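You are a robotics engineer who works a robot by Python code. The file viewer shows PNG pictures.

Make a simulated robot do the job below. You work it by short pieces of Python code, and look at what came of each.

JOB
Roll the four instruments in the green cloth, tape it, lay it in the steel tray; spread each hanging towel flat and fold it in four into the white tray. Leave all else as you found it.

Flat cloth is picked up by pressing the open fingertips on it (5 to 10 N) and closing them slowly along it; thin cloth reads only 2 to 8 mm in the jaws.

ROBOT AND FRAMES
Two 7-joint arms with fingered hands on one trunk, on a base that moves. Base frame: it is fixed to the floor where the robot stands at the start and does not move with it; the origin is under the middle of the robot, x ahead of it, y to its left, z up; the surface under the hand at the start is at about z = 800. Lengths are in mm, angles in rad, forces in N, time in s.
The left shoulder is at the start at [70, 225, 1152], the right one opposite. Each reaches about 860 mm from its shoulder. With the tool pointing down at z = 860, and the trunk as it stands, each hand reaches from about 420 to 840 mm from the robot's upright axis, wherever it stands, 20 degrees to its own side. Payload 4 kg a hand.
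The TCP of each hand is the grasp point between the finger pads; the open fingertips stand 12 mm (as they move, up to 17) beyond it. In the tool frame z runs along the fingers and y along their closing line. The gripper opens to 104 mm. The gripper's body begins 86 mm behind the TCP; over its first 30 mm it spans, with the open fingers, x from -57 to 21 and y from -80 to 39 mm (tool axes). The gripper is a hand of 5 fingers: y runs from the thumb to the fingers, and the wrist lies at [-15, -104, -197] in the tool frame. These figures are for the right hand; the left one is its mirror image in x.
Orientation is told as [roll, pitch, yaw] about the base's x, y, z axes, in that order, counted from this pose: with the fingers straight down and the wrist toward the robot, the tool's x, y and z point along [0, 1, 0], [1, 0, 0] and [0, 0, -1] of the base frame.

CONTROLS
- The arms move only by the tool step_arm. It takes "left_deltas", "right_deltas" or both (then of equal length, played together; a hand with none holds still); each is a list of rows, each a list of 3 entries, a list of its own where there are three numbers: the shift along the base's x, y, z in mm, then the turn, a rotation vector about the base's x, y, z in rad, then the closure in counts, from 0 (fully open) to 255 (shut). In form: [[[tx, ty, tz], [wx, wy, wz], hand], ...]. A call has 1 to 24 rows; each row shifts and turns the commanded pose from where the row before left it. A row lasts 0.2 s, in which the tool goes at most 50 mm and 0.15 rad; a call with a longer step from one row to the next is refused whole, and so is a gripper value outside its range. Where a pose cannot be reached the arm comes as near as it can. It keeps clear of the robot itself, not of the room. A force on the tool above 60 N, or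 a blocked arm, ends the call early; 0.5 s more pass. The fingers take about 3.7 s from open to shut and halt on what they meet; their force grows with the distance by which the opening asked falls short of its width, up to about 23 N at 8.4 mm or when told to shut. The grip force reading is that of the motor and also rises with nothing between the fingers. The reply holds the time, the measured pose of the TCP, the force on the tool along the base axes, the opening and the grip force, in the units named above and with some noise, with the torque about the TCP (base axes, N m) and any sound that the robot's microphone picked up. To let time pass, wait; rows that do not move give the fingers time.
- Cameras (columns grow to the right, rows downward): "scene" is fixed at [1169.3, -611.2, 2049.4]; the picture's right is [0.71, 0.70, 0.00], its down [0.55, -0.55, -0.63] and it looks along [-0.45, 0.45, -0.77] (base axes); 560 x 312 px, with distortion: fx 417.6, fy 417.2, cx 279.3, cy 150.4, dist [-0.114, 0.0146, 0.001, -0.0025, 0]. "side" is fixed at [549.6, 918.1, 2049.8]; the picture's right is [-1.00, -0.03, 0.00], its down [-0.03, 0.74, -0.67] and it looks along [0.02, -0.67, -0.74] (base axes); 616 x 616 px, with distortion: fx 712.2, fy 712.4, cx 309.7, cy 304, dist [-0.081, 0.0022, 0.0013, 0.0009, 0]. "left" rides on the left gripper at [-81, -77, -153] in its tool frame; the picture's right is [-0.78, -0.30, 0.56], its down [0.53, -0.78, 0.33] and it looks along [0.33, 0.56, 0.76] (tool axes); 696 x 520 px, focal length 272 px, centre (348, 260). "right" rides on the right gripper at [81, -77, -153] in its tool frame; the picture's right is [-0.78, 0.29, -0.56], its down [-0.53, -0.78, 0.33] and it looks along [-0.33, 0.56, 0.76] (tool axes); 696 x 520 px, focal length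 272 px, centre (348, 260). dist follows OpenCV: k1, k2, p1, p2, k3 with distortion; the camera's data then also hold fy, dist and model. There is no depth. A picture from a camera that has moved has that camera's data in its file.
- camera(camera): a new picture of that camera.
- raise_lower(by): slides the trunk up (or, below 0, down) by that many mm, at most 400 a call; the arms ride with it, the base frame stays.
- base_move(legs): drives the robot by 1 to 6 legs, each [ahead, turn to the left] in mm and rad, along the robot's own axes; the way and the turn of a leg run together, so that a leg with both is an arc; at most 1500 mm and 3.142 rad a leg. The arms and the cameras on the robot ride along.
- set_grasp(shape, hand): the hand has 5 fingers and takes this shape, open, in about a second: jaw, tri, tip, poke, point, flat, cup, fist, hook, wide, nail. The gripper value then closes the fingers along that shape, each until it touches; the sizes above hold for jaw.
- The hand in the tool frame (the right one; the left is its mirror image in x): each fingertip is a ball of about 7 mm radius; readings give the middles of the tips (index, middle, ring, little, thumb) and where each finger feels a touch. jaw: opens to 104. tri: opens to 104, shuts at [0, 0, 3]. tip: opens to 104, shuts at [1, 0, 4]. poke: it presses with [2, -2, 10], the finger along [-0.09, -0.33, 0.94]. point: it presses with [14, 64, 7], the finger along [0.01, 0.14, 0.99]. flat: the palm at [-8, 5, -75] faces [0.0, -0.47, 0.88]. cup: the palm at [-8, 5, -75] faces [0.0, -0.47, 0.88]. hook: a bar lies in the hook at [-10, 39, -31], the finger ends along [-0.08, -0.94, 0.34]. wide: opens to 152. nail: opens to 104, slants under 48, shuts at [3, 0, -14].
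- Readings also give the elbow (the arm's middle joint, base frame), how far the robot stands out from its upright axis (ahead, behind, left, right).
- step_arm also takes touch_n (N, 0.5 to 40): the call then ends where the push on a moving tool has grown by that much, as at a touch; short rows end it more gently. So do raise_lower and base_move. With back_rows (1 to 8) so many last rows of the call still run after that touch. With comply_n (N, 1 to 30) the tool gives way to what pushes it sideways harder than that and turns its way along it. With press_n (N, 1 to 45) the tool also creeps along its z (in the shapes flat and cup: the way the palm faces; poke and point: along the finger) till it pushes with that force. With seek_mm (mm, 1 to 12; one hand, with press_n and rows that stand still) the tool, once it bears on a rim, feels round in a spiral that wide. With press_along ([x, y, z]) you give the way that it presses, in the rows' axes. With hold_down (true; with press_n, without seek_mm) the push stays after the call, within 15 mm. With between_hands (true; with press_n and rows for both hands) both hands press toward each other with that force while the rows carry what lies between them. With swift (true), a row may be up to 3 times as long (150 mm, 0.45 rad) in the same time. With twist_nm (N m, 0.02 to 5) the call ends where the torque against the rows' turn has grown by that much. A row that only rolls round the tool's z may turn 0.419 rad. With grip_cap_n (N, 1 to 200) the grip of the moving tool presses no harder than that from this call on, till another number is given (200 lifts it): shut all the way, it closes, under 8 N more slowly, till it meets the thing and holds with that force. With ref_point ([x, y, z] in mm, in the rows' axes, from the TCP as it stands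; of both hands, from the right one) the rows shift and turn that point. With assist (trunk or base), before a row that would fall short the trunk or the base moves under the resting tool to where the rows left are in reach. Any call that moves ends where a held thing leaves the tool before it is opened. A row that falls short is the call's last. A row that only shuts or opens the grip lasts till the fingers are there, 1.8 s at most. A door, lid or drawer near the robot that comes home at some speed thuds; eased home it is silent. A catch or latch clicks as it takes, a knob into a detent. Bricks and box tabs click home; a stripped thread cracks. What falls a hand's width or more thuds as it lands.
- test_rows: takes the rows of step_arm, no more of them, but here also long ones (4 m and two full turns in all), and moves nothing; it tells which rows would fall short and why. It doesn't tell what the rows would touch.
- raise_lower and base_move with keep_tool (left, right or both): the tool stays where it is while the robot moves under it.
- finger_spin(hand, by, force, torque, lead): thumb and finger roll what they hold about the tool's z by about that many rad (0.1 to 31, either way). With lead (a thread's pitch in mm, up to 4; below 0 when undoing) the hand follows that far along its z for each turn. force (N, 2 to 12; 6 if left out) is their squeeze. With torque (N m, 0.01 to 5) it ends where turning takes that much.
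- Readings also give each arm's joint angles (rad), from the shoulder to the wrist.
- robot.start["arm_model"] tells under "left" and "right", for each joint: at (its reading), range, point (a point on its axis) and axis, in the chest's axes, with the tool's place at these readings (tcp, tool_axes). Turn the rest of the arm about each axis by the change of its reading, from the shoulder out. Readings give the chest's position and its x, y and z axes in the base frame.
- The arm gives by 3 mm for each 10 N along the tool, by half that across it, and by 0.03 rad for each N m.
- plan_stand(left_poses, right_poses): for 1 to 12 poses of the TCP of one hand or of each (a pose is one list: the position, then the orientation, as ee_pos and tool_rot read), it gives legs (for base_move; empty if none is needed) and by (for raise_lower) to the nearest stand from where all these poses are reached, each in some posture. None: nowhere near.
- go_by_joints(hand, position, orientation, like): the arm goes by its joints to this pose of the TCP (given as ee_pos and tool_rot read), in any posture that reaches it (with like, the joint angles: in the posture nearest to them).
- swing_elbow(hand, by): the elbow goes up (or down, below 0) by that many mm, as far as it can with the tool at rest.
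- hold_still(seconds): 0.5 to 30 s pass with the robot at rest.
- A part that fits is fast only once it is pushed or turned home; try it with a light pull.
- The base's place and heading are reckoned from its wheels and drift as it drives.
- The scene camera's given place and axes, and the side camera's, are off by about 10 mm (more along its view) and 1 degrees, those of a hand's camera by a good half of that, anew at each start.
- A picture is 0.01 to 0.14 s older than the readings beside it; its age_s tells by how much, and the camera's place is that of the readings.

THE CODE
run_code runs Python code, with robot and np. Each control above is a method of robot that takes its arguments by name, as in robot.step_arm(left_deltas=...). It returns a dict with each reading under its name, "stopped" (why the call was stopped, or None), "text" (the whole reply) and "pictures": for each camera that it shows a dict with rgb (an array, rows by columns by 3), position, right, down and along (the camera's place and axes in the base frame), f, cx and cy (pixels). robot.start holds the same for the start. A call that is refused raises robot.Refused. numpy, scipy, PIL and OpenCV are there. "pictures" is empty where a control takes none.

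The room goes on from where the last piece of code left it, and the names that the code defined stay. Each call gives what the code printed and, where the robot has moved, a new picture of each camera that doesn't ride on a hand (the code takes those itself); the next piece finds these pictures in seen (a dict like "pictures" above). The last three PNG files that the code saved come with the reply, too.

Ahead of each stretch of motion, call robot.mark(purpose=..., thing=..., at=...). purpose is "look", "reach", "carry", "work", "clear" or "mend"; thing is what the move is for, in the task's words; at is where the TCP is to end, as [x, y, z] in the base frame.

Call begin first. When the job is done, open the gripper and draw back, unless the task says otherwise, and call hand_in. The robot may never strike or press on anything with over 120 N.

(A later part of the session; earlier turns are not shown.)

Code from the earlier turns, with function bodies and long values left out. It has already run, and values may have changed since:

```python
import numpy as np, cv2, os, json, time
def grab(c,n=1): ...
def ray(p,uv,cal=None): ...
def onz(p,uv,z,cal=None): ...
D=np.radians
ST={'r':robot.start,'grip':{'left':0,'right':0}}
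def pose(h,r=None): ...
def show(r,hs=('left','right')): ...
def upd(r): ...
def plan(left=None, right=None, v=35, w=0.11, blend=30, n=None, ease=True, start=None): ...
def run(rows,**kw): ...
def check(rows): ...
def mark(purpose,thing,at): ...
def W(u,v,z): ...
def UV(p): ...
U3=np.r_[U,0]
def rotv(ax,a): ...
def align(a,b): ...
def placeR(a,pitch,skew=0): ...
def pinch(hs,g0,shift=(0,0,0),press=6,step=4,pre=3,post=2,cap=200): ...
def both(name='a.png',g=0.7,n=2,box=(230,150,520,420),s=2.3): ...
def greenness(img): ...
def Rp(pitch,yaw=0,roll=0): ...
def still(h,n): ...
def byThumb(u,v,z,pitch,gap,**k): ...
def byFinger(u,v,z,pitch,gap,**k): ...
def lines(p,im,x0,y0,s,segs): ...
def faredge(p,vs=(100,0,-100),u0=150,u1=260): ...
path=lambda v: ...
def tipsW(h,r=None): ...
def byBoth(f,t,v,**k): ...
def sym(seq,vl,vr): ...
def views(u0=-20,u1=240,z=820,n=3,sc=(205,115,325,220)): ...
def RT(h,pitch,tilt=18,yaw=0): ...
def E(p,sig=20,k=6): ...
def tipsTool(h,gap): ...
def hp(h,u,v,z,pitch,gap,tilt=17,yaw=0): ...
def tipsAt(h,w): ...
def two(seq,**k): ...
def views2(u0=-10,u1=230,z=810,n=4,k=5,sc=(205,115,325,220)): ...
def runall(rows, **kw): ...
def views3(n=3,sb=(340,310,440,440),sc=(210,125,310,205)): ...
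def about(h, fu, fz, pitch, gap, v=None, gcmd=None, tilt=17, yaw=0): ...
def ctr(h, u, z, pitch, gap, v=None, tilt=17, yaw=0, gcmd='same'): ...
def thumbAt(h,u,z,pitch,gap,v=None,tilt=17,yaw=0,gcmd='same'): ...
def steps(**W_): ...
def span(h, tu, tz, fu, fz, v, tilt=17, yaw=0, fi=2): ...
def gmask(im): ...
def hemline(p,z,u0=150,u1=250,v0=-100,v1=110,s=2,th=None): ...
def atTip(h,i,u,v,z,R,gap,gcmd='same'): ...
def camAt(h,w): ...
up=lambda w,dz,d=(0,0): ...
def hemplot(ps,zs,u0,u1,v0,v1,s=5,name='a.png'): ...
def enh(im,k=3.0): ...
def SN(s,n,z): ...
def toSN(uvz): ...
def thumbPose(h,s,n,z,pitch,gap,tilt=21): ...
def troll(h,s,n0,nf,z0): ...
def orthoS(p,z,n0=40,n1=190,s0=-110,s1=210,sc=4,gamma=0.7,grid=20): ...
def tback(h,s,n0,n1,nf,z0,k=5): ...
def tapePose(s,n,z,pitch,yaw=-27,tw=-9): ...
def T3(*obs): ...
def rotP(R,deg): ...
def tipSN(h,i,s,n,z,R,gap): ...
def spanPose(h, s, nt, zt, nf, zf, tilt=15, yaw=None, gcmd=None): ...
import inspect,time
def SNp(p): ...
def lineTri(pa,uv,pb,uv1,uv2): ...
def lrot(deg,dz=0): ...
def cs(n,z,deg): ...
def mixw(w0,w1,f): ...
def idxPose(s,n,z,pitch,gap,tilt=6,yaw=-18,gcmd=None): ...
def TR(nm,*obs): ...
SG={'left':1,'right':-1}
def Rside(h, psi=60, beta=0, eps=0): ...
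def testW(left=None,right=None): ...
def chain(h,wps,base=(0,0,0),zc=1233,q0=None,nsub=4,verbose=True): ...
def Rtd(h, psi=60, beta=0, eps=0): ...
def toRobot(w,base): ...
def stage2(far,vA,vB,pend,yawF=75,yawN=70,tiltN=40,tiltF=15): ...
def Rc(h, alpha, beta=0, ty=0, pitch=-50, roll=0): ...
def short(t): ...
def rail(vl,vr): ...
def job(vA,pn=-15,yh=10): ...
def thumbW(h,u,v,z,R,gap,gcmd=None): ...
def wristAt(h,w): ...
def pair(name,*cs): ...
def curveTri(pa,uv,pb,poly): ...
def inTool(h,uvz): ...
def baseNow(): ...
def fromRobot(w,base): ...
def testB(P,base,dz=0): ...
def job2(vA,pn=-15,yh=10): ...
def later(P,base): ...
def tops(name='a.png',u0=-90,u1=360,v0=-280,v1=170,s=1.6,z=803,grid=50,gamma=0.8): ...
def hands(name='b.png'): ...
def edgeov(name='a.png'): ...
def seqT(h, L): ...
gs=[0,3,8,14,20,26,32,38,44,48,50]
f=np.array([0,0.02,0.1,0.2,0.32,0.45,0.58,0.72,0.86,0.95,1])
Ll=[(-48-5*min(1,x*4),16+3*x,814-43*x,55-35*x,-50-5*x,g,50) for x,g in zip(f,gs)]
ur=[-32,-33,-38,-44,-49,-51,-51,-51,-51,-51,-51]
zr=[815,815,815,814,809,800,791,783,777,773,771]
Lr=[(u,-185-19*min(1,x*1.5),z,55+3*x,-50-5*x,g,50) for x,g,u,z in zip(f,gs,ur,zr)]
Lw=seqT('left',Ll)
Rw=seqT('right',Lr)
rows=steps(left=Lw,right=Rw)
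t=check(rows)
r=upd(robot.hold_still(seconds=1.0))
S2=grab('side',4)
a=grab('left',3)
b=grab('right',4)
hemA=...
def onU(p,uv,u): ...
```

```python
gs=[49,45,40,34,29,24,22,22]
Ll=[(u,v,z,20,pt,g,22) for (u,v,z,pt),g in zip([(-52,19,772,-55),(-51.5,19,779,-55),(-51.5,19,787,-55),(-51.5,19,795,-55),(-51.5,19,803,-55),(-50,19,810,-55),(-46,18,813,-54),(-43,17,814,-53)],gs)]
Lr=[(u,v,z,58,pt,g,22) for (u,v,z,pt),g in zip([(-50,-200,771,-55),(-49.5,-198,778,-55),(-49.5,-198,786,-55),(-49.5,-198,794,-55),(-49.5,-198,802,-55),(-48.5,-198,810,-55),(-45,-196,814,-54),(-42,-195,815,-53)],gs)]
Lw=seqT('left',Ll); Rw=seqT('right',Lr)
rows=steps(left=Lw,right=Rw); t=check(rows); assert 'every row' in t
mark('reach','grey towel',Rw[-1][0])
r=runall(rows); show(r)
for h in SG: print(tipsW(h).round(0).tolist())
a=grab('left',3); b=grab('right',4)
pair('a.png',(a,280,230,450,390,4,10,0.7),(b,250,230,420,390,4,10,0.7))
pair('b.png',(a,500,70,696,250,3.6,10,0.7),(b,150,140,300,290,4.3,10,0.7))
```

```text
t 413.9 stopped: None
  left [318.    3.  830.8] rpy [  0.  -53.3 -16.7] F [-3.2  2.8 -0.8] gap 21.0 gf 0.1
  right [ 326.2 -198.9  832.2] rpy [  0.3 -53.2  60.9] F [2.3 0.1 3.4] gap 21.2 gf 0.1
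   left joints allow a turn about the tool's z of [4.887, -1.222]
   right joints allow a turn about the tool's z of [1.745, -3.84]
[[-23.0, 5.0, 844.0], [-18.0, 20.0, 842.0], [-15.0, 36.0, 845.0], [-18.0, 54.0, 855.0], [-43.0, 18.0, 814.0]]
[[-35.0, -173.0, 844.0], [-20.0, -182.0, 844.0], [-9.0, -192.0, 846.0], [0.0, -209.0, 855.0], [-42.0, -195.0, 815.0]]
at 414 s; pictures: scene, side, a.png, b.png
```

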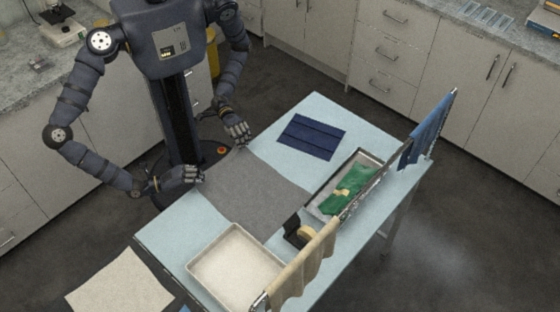

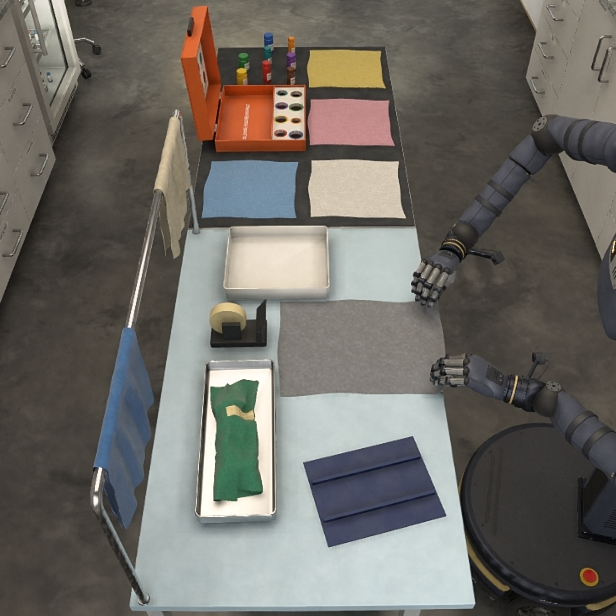

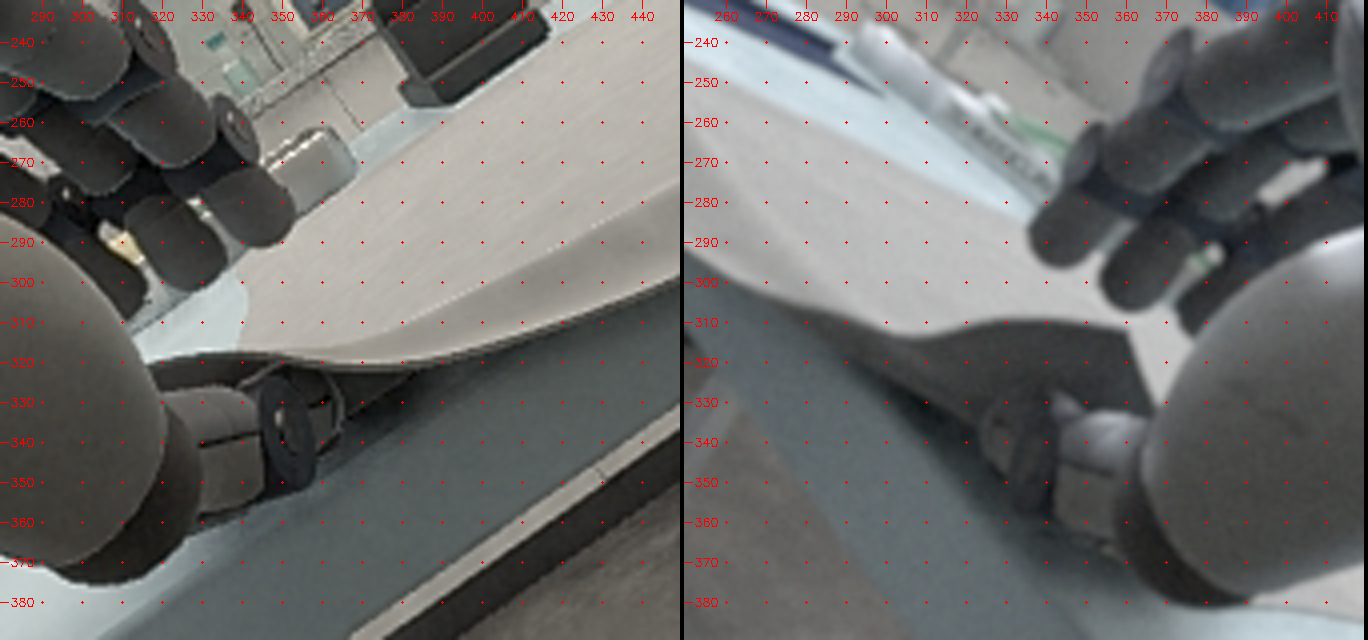

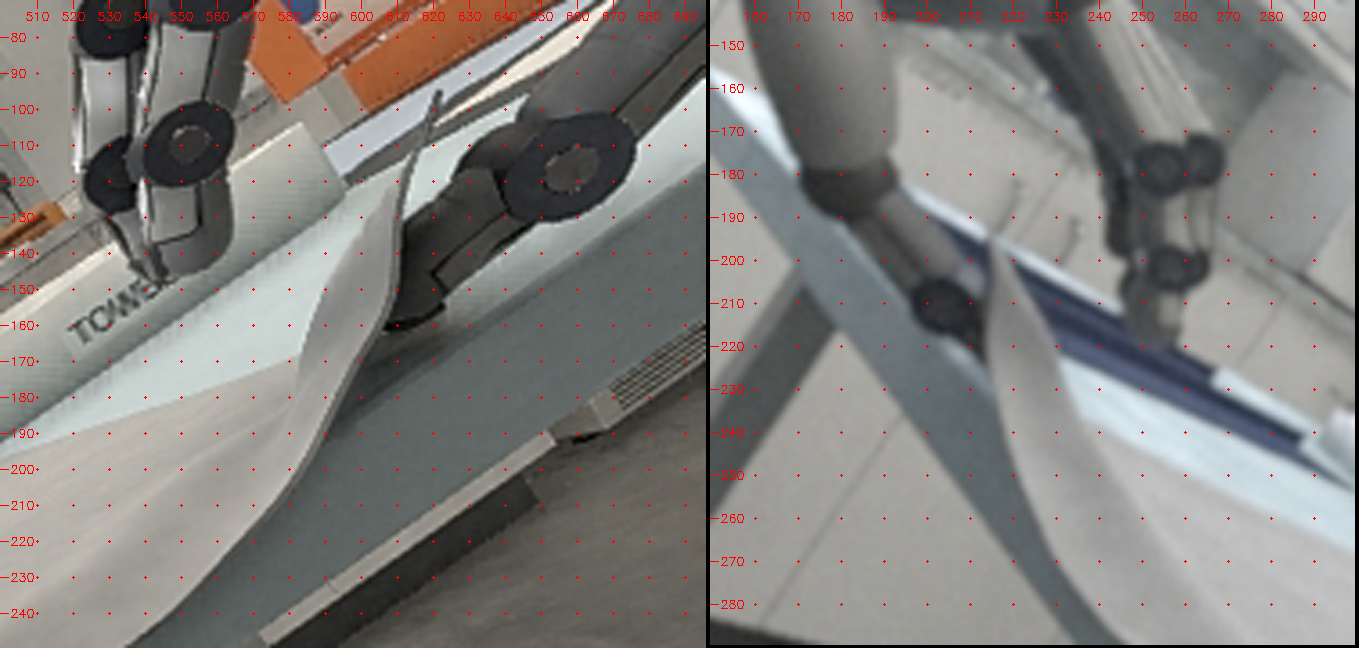

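```python
TR('Rcorner',(a,(621.5,95)),(b,(361,312)))
def closeOn(hs=('left','right'),keep=0.85,cap=14,n=5):
    W_={}
    for h in hs:
        p,R=pose(h); d=(ST['r'][h+'_finger_gap']/2+2)*keep
        W_[h]=[(p-R[:,1]*d*min(1,(i+0.6)/(n-1)),R,0) for i in range(n)]
    r=run(steps(**W_),grip_cap_n=cap)
    for k in range(3):
        if all(r[h+'_finger_force']>0.75*cap for h in hs): break
        r=run({h:still(h,2) for h in hs})
    show(r,hs); return r
mark('reach','grey towel',pose('right')[0])
r=closeOn()
for h in SG: print(tipsW(h).round(0).tolist())
S2=grab('side',4); C2=grab('scene',6); a=grab('left',3); b=grab('right',4)
pair('a.png',(a,280,230,450,390,4,10,0.7),(b,250,230,420,390,4,10,0.7))
pair('b.png',(a,500,70,696,250,3.6,10,0.7),(b,150,140,300,290,4.3,10,0.7))
tops('c.png')
```

```text
Rcorner [ -55.2 -207.1  843.3] [-2.1 -2.7 -2.   2.7]
t 415.4 stopped: None
  left [312.8   4.9 821.8] rpy [ -0.1 -53.3 -16.7] F [-2.1  2.6  0.8] gap 0.0 gf 13.9
  right [ 323.3 -204.2  822.8] rpy [  0.3 -53.2  60.8] F [2.8 1.  3.2] gap 0.0 gf 13.8
   left joints allow a turn about the tool's z of [4.712, -1.222]
   right joints allow a turn about the tool's z of [1.745, -3.84]
[[-36.0, 10.0, 821.0], [-31.0, 24.0, 821.0], [-30.0, 43.0, 822.0], [-34.0, 59.0, 831.0], [-41.0, 17.0, 813.0]]
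[[-43.0, -183.0, 823.0], [-29.0, -194.0, 823.0], [-18.0, -207.0, 822.0], [-10.0, -222.0, 832.0], [-42.0, -195.0, 813.0]]
at 416 s; pictures: scene, side, a.png, b.png, c.png
```

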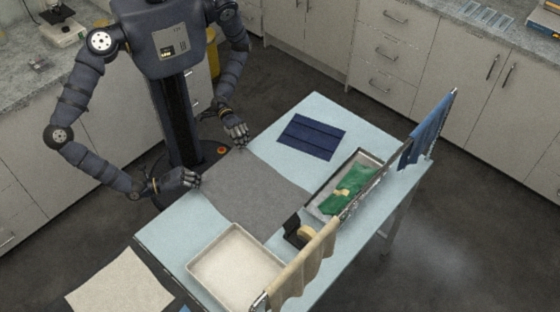

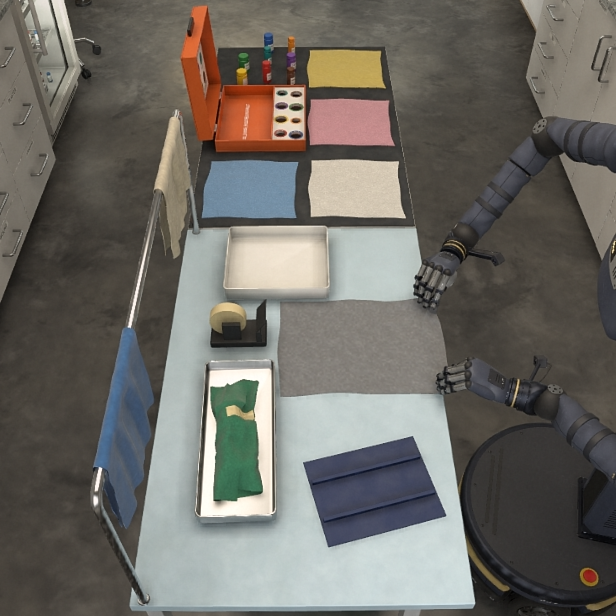

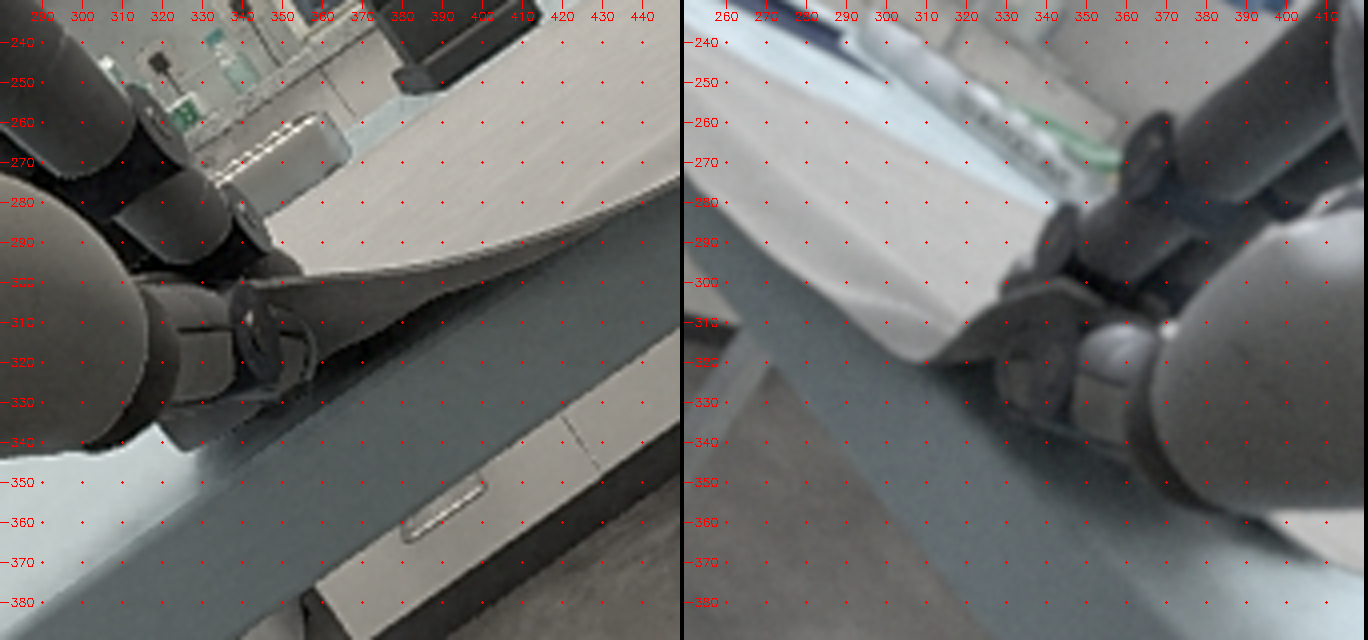

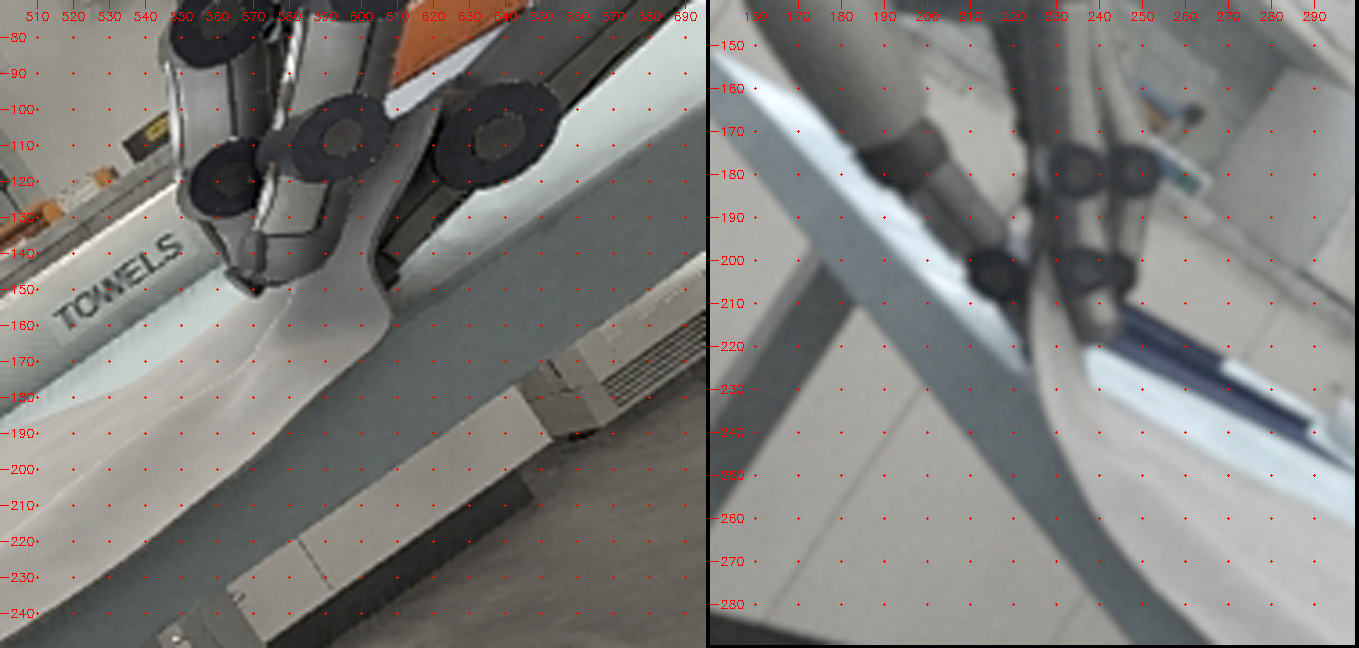

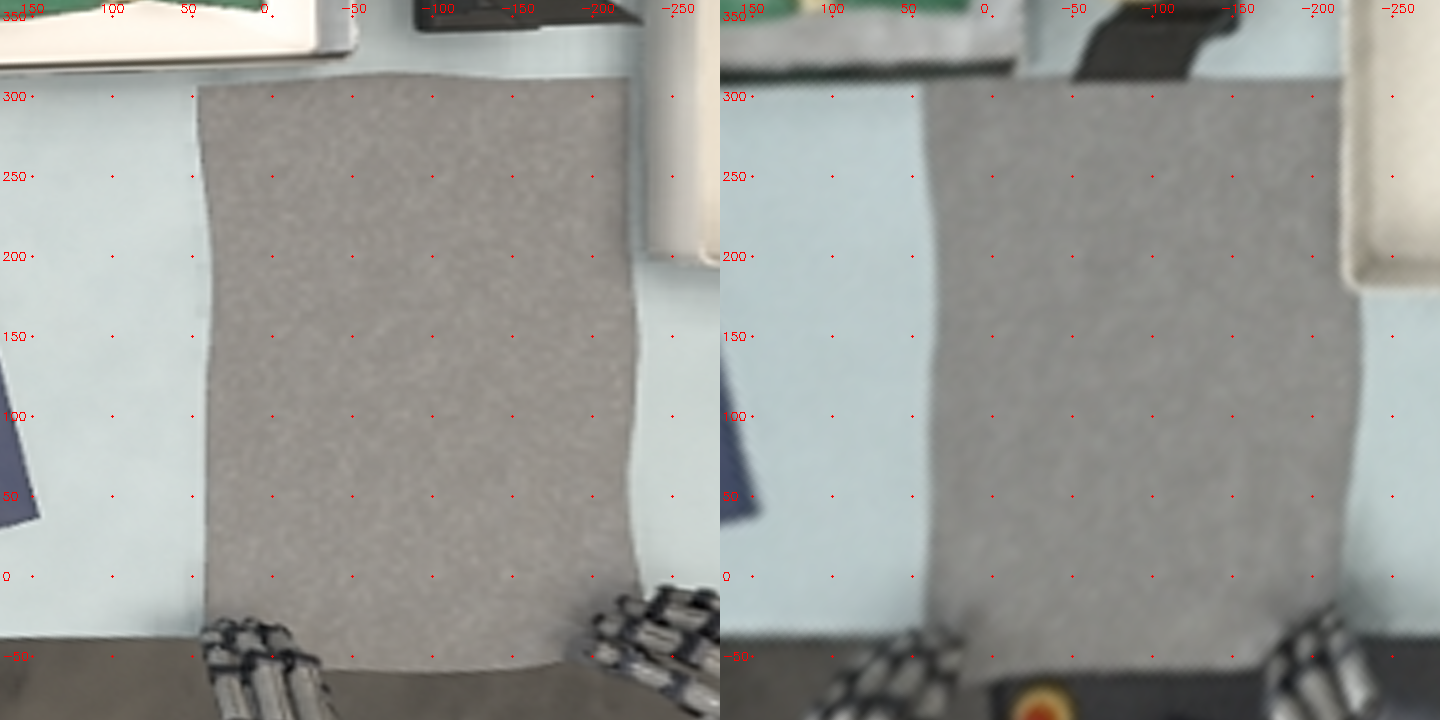

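```python
def hemPose(um,vm_,z,ty,half,dzr=0):
    e=np.array([-np.sin(D(ty)),np.cos(D(ty))])
    return W(um+e[0]*half,vm_+e[1]*half,z),W(um-e[0]*half,vm_-e[1]*half,z+dzr)
def S2poses(half=105,um=76,vA=110):
    K=[(20,-70,915,-8,(-45,5,52),(-45,5,-22)),(65,-10,1030,-35,(-32,10,38),(-38,8,-42)),(um,70,1140,-70,(-20,15,20),(-32,8,-68)),(um,vA+8,1190,-90,(-17,15,10),(-30,5,-80))]
    Lw=[];Rw=[]
    for u,v,z,ty,rr,rl in K:
        pL,pR=hemPose(u,v,z,ty,half); Lw.append((pL,RT('left',*rl))); Rw.append((pR,RT('right',*rr)))
    return Lw,Rw
def fold1(half,um,vA,L,vend=None,zend=828):
    zt=801+L
    K=[(vA+8,zt,(-17,15,10),(-30,5,-80)),(vA-8,zt-8,(-17,15,10),(-30,5,-80)),(vA-45,zt-38,(-17,15,8),(-30,5,-80)),(vA-212,zt-198,(-20,15,0),(-25,3,-72)),(vA-120,915,(-30,10,2),(-32,5,-75)),(vA-55,865,(-40,6,4),(-36,8,-76))]
    Lw=[];Rw=[]
    for v,z,rr,rl in K:
        pL,pR=hemPose(um,v,z,-90,half); Lw.append((pL,RT('left',*rl))); Rw.append((pR,RT('right',*rr)))
    return Lw,Rw
Lw,Rw=S2poses(); L2,R2=fold1(105,76,110,352)
pL,pR=hemPose(76,92,828,-90,105)
endL=(pL,RT('left',-36,8,-76)); endR=(pR,RT('right',-45,5,5))
reg={'left':[(W(60,140,870),RT('left',-40,8,-50)),(W(-60,110,850),Rc('left',30,0,0,-55)),(W(-38,85,800),Rc('left',30,0,0,-55))],'right':[(W(-70,60,830),RT('right',-50,5,10)),(W(-65,-20,810),Rc('right',20,0,0,-55)),(W(-38,-45,800),Rc('right',25,0,0,-55))]}
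print(testW(left=Lw+L2+[endL]+reg['left'],right=Rw+R2+[endR]+reg['right'])[:700])
```

```text
every row is in reach
left fingertips at the last pose, as now bent (base frame): [[315.0, 69.0, 801.0], [320.0, 81.0, 799.0], [323.0, 98.0, 801.0], [322.0, 115.0, 809.0], [311.0, 75.0, 792.0]]
right fingertips at the last pose, as now bent (base frame): [[320.0, -47.0, 801.0], [327.0, -63.0, 800.0], [330.0, -81.0, 800.0], [330.0, -98.0, 809.0], [317.0, -57.0, 793.0]]
at 416 s; pictures: scene, side
```

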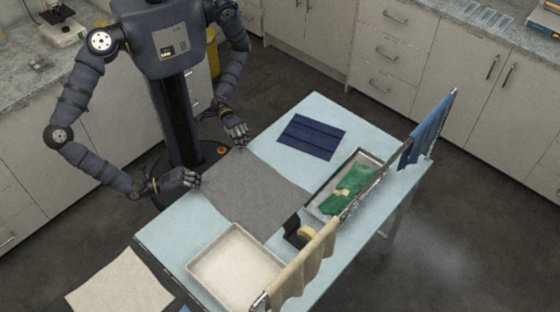

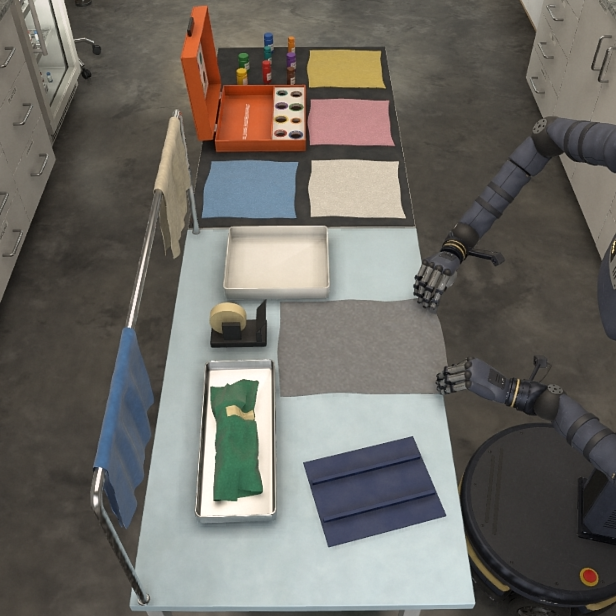

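```python
rows,ps=plan(left=Lw,right=Rw,v=30,w=0.11,blend=45); t=check(rows); print(len(rows['left']),t[:100]); assert 'every row' in t
print([round(float(np.linalg.norm(x[0]-y[0]))) for x,y in zip(ps['left'],ps['right'])])
mark('carry','grey towel',Rw[-1][0])
r=runall(rows); show(r); print(r['left_joint angles'],r['right_joint angles'])
time.sleep(2)
S2=grab('side',4); C2=grab('scene',6); a=grab('left',3); b=grab('right',4)
pair('a.png',(C2,215,50,345,190,5,10,0.7),(S2,290,220,470,470,3,10,0.7)); hands()
```

```text
20 every row is in reach
left fingertips at the last pose, as now bent (base frame): [[526.0, 113.0, 11
[209, 209, 209, 209, 209, 207, 205, 204, 205, 206, 207, 204, 201, 200, 202, 204, 205, 207, 207, 209, 210]
t 420.9 stopped: None
  left [ 527.2  118.  1190. ] rpy [ -4.8 -29.8 -77.2] F [-1.2  0.4 -1. ] gap 0.0 gf 14.1
  right [ 317.9  106.9 1190.5] rpy [ 15.3 -17.2  13. ] F [ 0.  -0.4  1.6] gap 0.0 gf 14.0
   left joints allow a turn about the tool's z of [1.222, -4.014]
   right joints allow a turn about the tool's z of [1.571, -3.491]
[1.436, 1.087, -1.147, 1.463, 2.379, -1.096, -0.88] [1.637, -0.007, -1.262, 2.073, 0.819, -1.583, 1.602]
at 423 s; pictures: scene, side, a.png, b.png
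```

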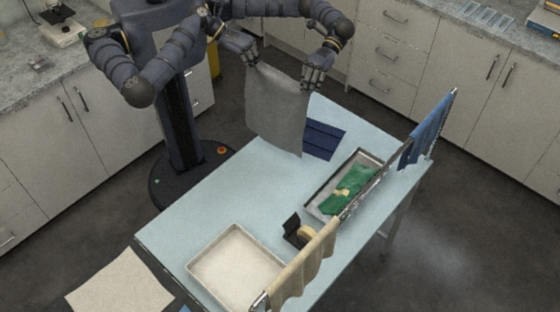

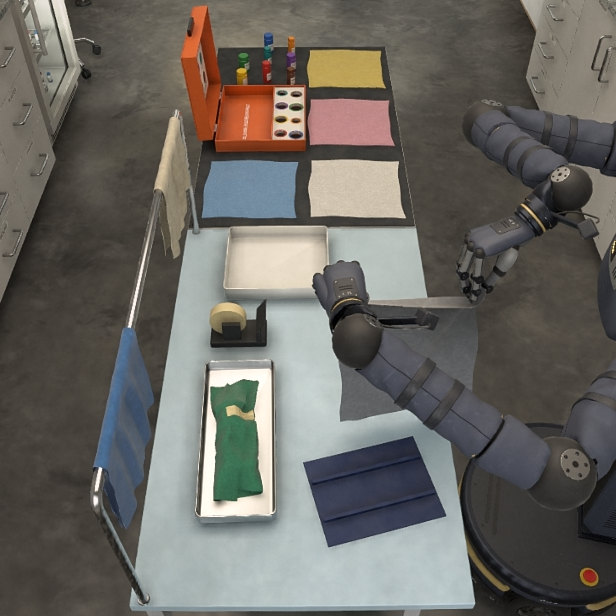

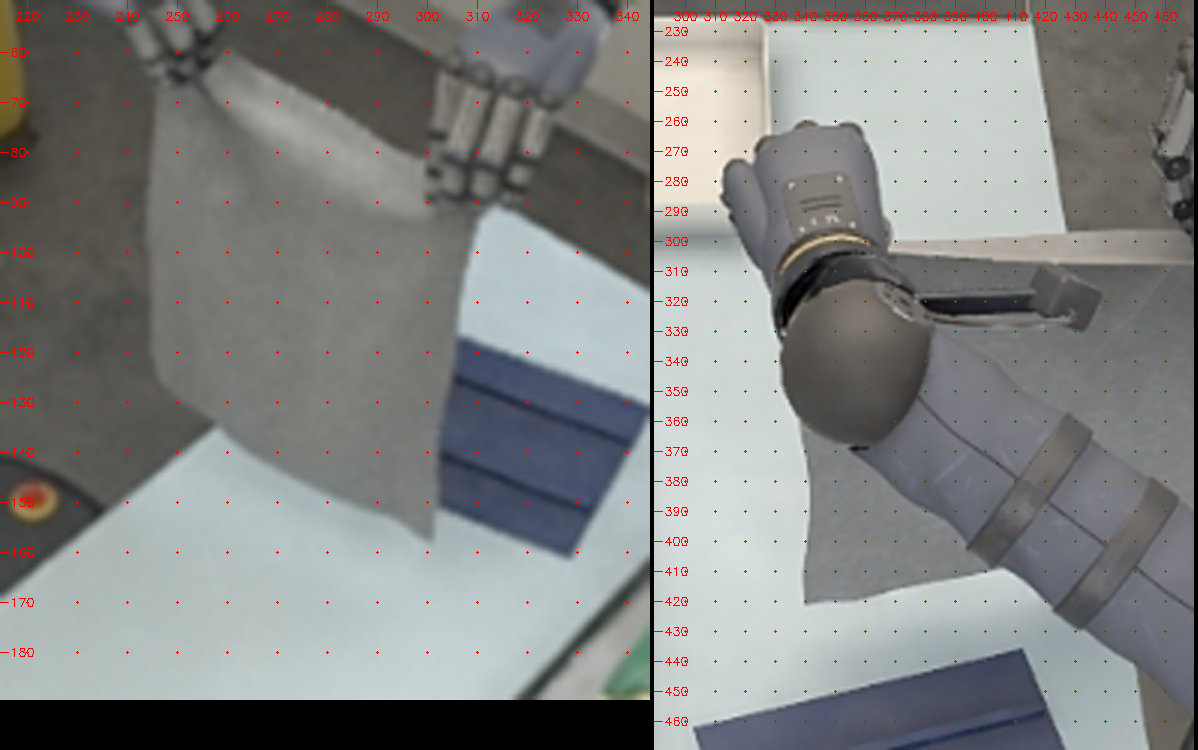

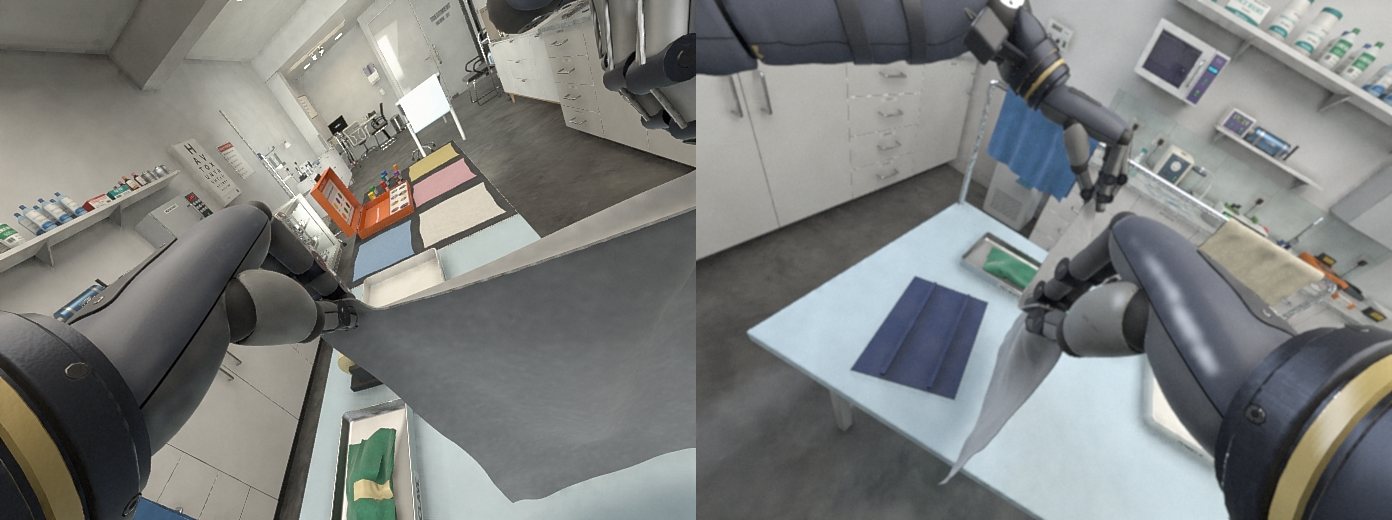

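```python
pair('a.png',(b,225,420,305,500,7,10,0.8),(a,470,450,560,520,7,10,0.8))
BF=TR('far',(C2,(301,158)),(S2,(340,420.8)),(a,(513,502)))
BN=TR('near',(C2,(246.5,126)),(b,(244,484)))
print(np.linalg.norm(BF-BN),(BF+BN)/2)
```

```text
far [181.4 128.2 829.9] [-0.4 -0.2  0.9  1.1 -0.7 -0.2]
near [-75.2  97.7 845.5] [-0.2  0.  -0.  -0. ]
258.8084859713673 [ 53.1 112.9 837.7]
at 423 s; pictures: a.png
```

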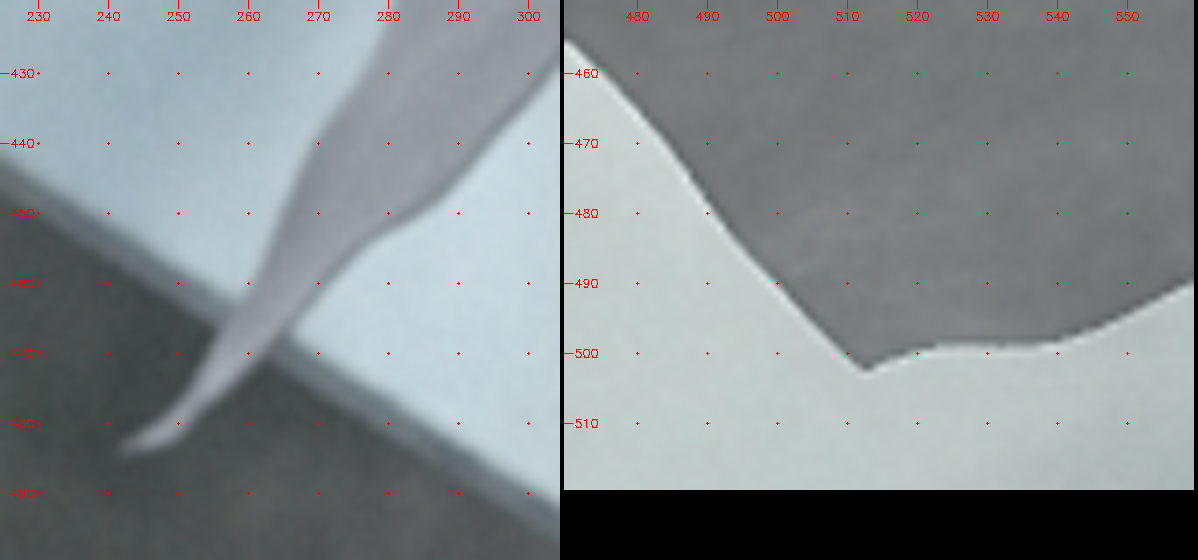

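```python
def LR(K):
    Lw=[];Rw=[]
    for (ul,vl,zl),(ur,vr,zr),rl,rr in K:
        Lw.append((W(ul,vl,zl),RT('left',*rl))); Rw.append((W(ur,vr,zr),RT('right',*rr)))
    return Lw,Rw
hl=(-30,5,-80); hr=(-17,15,10)
K1=[((176,108,1176),(-33,126,1162),hl,hr),((176,106,1160),(-33,124,1146),hl,hr),((176,90,1152),(-33,104,1138),hl,hr),((176,52,1123),(-33,58,1109),hl,(-17,15,8))]
K2=[((177,-108,962),(-32,-106,949),(-25,3,-72),(-20,15,0))]
K3=[((178,-15,920),(-31,-17,915),(-32,5,-75),(-30,10,2)),((178,55,862),(-31,50,860),(-36,8,-76),(-40,6,4))]
L1,R1=LR(K1); L2,R2=LR(K2); L3,R3=LR(K3)
r1,_=plan(left=L1,right=R1,v=11,blend=6,ease=False)
r2,_=plan(left=L2,right=R2,v=24,start={'left':L1[-1],'right':R1[-1]})
r3,_=plan(left=L3,right=R3,v=22,blend=40,start={'left':L2[-1],'right':R2[-1]})
rows={h:r1[h]+r2[h] for h in r1}; t=check({h:rows[h]+r3[h] for h in rows}); print(len(rows['left']),t[:100]); assert 'every row' in t
mark('work','grey towel',R3[-1][0])
r=runall(rows); show(r)
S2=grab('side',3); C2=grab('scene',5); a=grab('left',2); b=grab('right',3)
tops('a.png',-100,260,-200,200,1.8); hands()
```

```text
22 every row is in reach
left fingertips at the last pose, as now bent (base frame): [[528.0, 49.0, 862
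t 428.1 stopped: None
  left [ 535.9 -107.6  962. ] rpy [ -2.7 -25.1 -69.2] F [-0.4  0.8  0.8] gap 0.0 gf 14.2
  right [ 326.9 -117.7  949.2] rpy [ 14.7 -20.2   3.4] F [0.9 1.2 3.6] gap 0.0 gf 14.2
   left joints allow a turn about the tool's z of [1.92, 0.0]
   right joints allow a turn about the tool's z of [1.396, -4.363]
at 428 s; pictures: scene, side, a.png, b.png
```

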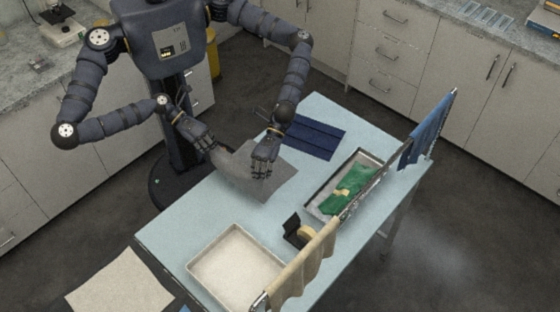

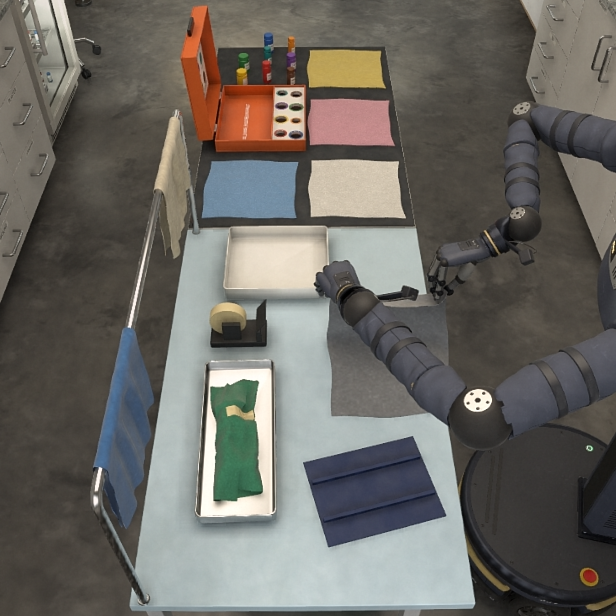

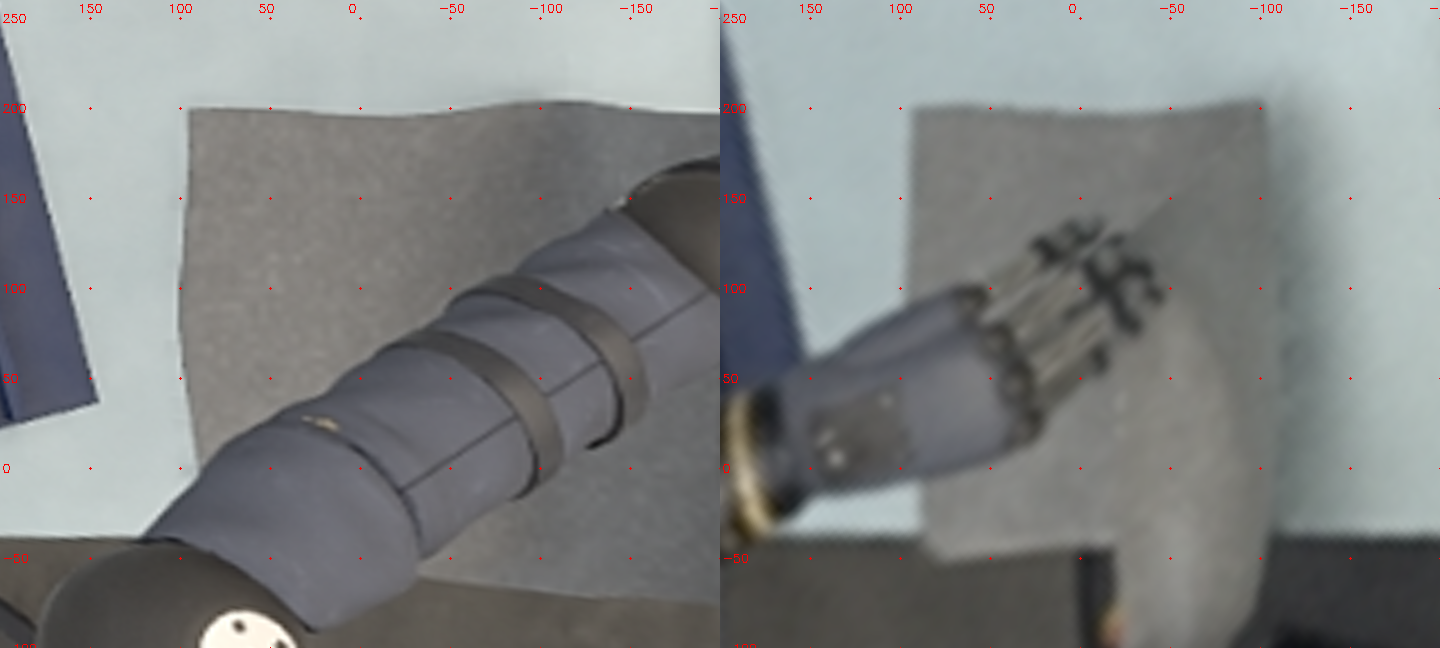

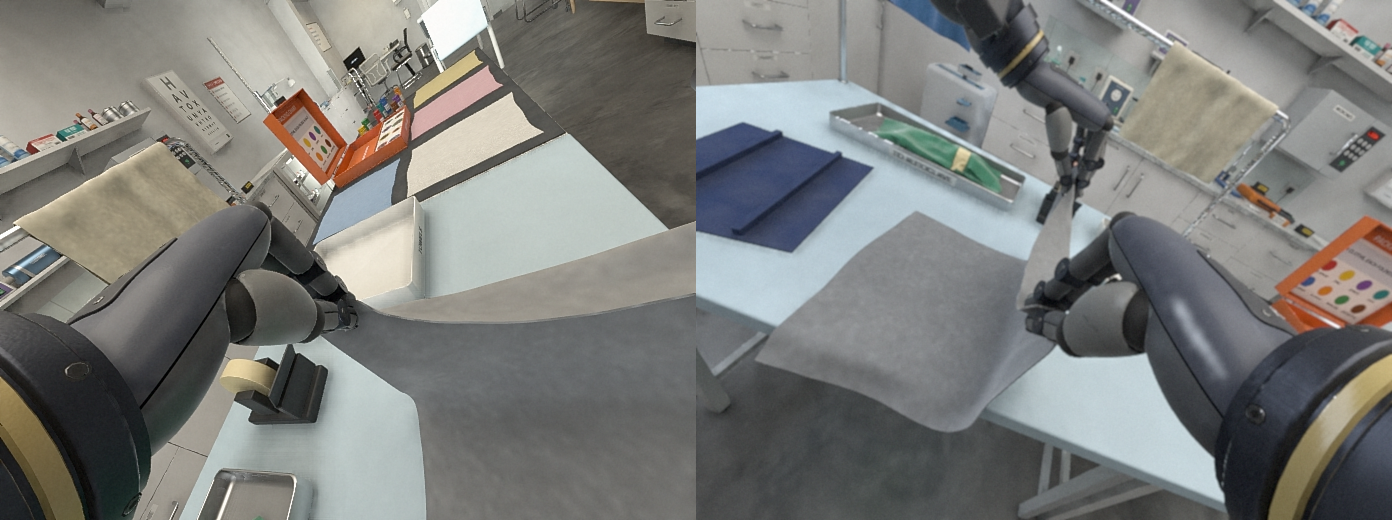

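```python
K3=[((175,-25,925),(-33,-27,918),(-32,5,-75),(-30,10,2)),((174,55,852),(-34,54,852),(-36,8,-76),(-42,6,4))]
L3,R3=LR(K3)
rows,_=plan(left=L3,right=R3,v=22,blend=45); t=check(rows); assert 'every row' in t
mark('work','grey towel',R3[-1][0])
r=runall(rows); show(r)
S2=grab('side',3); C2=grab('scene',5); a=grab('left',2); b=grab('right',3)
tops('a.png',-100,260,-200,200,1.8); hands()
```

```text
t 431.1 stopped: None
  left [523.4  55.5 852.2] rpy [ -8.3 -35.7 -72.7] F [1.7 0.1 1.1] gap 0.0 gf 14.1
  right [316.1  43.4 851.9] rpy [  6.3 -41.8   6.8] F [ 1.4 -0.7  1.8] gap 0.0 gf 13.6
   left joints allow a turn about the tool's z of [1.745, -1.222]
   right joints allow a turn about the tool's z of [1.222, -2.443]
at 431 s; pictures: scene, side, a.png, b.png
```

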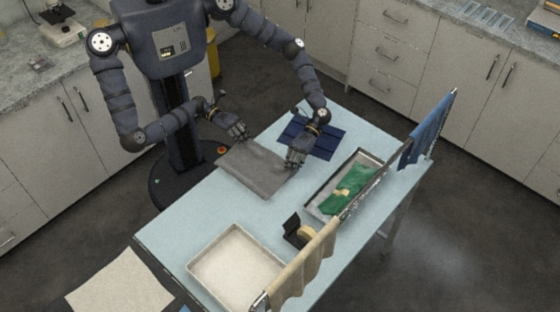

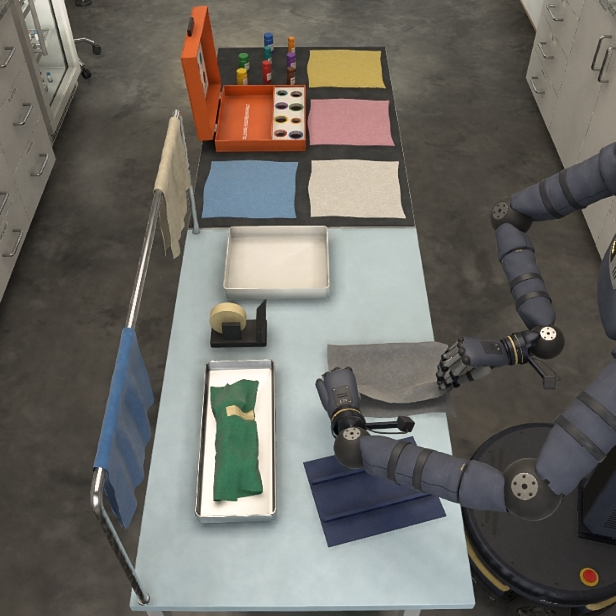

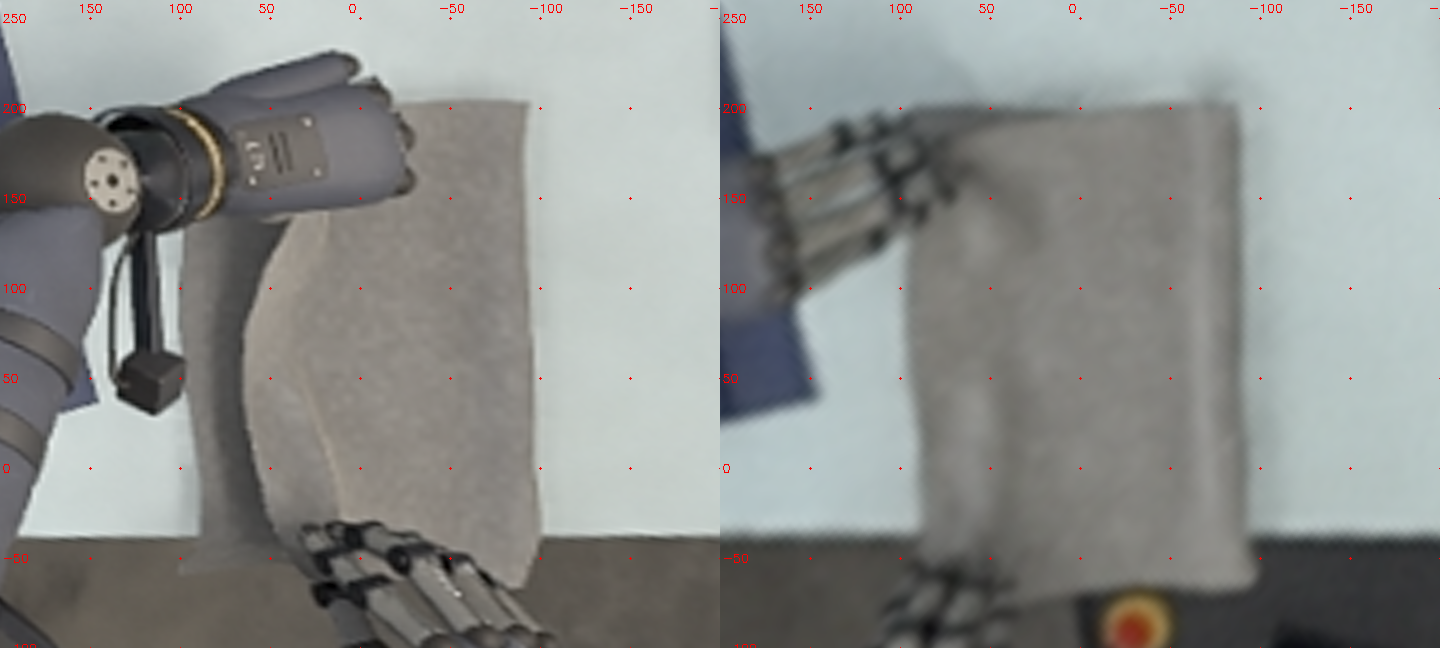

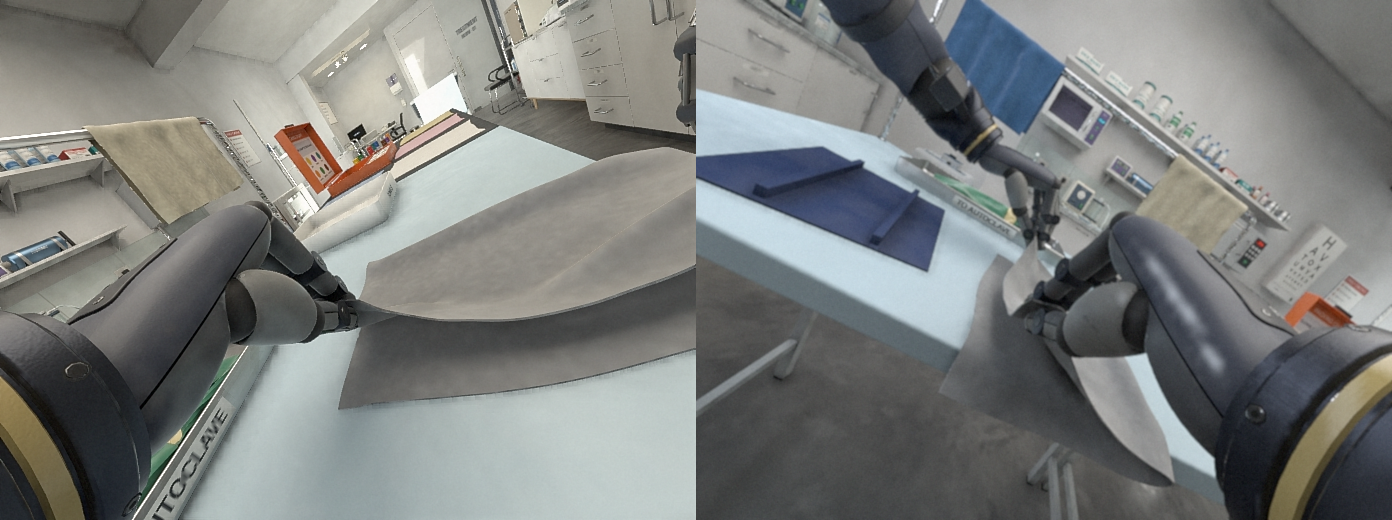

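```python
L4,R4=LR([((174,72,828),(-34,71,829),(-38,8,-76),(-46,5,4))])
rows,_=plan(left=L4,right=R4,v=12); t=check(rows); assert 'every row' in t
mark('work','grey towel',R4[-1][0])
r=runall(rows); show(r)
for h in SG: print(tipsW(h).round(0).tolist())
S2=grab('side',3); C2=grab('scene',5); a=grab('left',2); b=grab('right',3)
tops('a.png',-100,260,-200,200,1.8,z=808); pair('b.png',(a,300,230,696,450,2,20,0.8),(b,220,210,500,500,2,20,0.8))
```

```text
t 432.4 stopped: None
  left [523.5  71.  827.6] rpy [ -8.1 -38.2 -72.9] F [0.5 2.9 1.9] gap 0.0 gf 13.9
  right [315.3  58.6 828.6] rpy [  4.9 -45.9   7.3] F [ 3.3 -2.7  1.1] gap 0.0 gf 13.9
   left joints allow a turn about the tool's z of [1.047, -1.396]
   right joints allow a turn about the tool's z of [1.047, -2.269]
[[173.0, 65.0, 828.0], [185.0, 68.0, 824.0], [202.0, 76.0, 825.0], [216.0, 84.0, 834.0], [175.0, 73.0, 818.0]]
[[-28.0, 78.0, 828.0], [-27.0, 61.0, 827.0], [-31.0, 43.0, 826.0], [-36.0, 27.0, 836.0], [-36.0, 72.0, 822.0]]
at 433 s; pictures: scene, side, a.png, b.png
```

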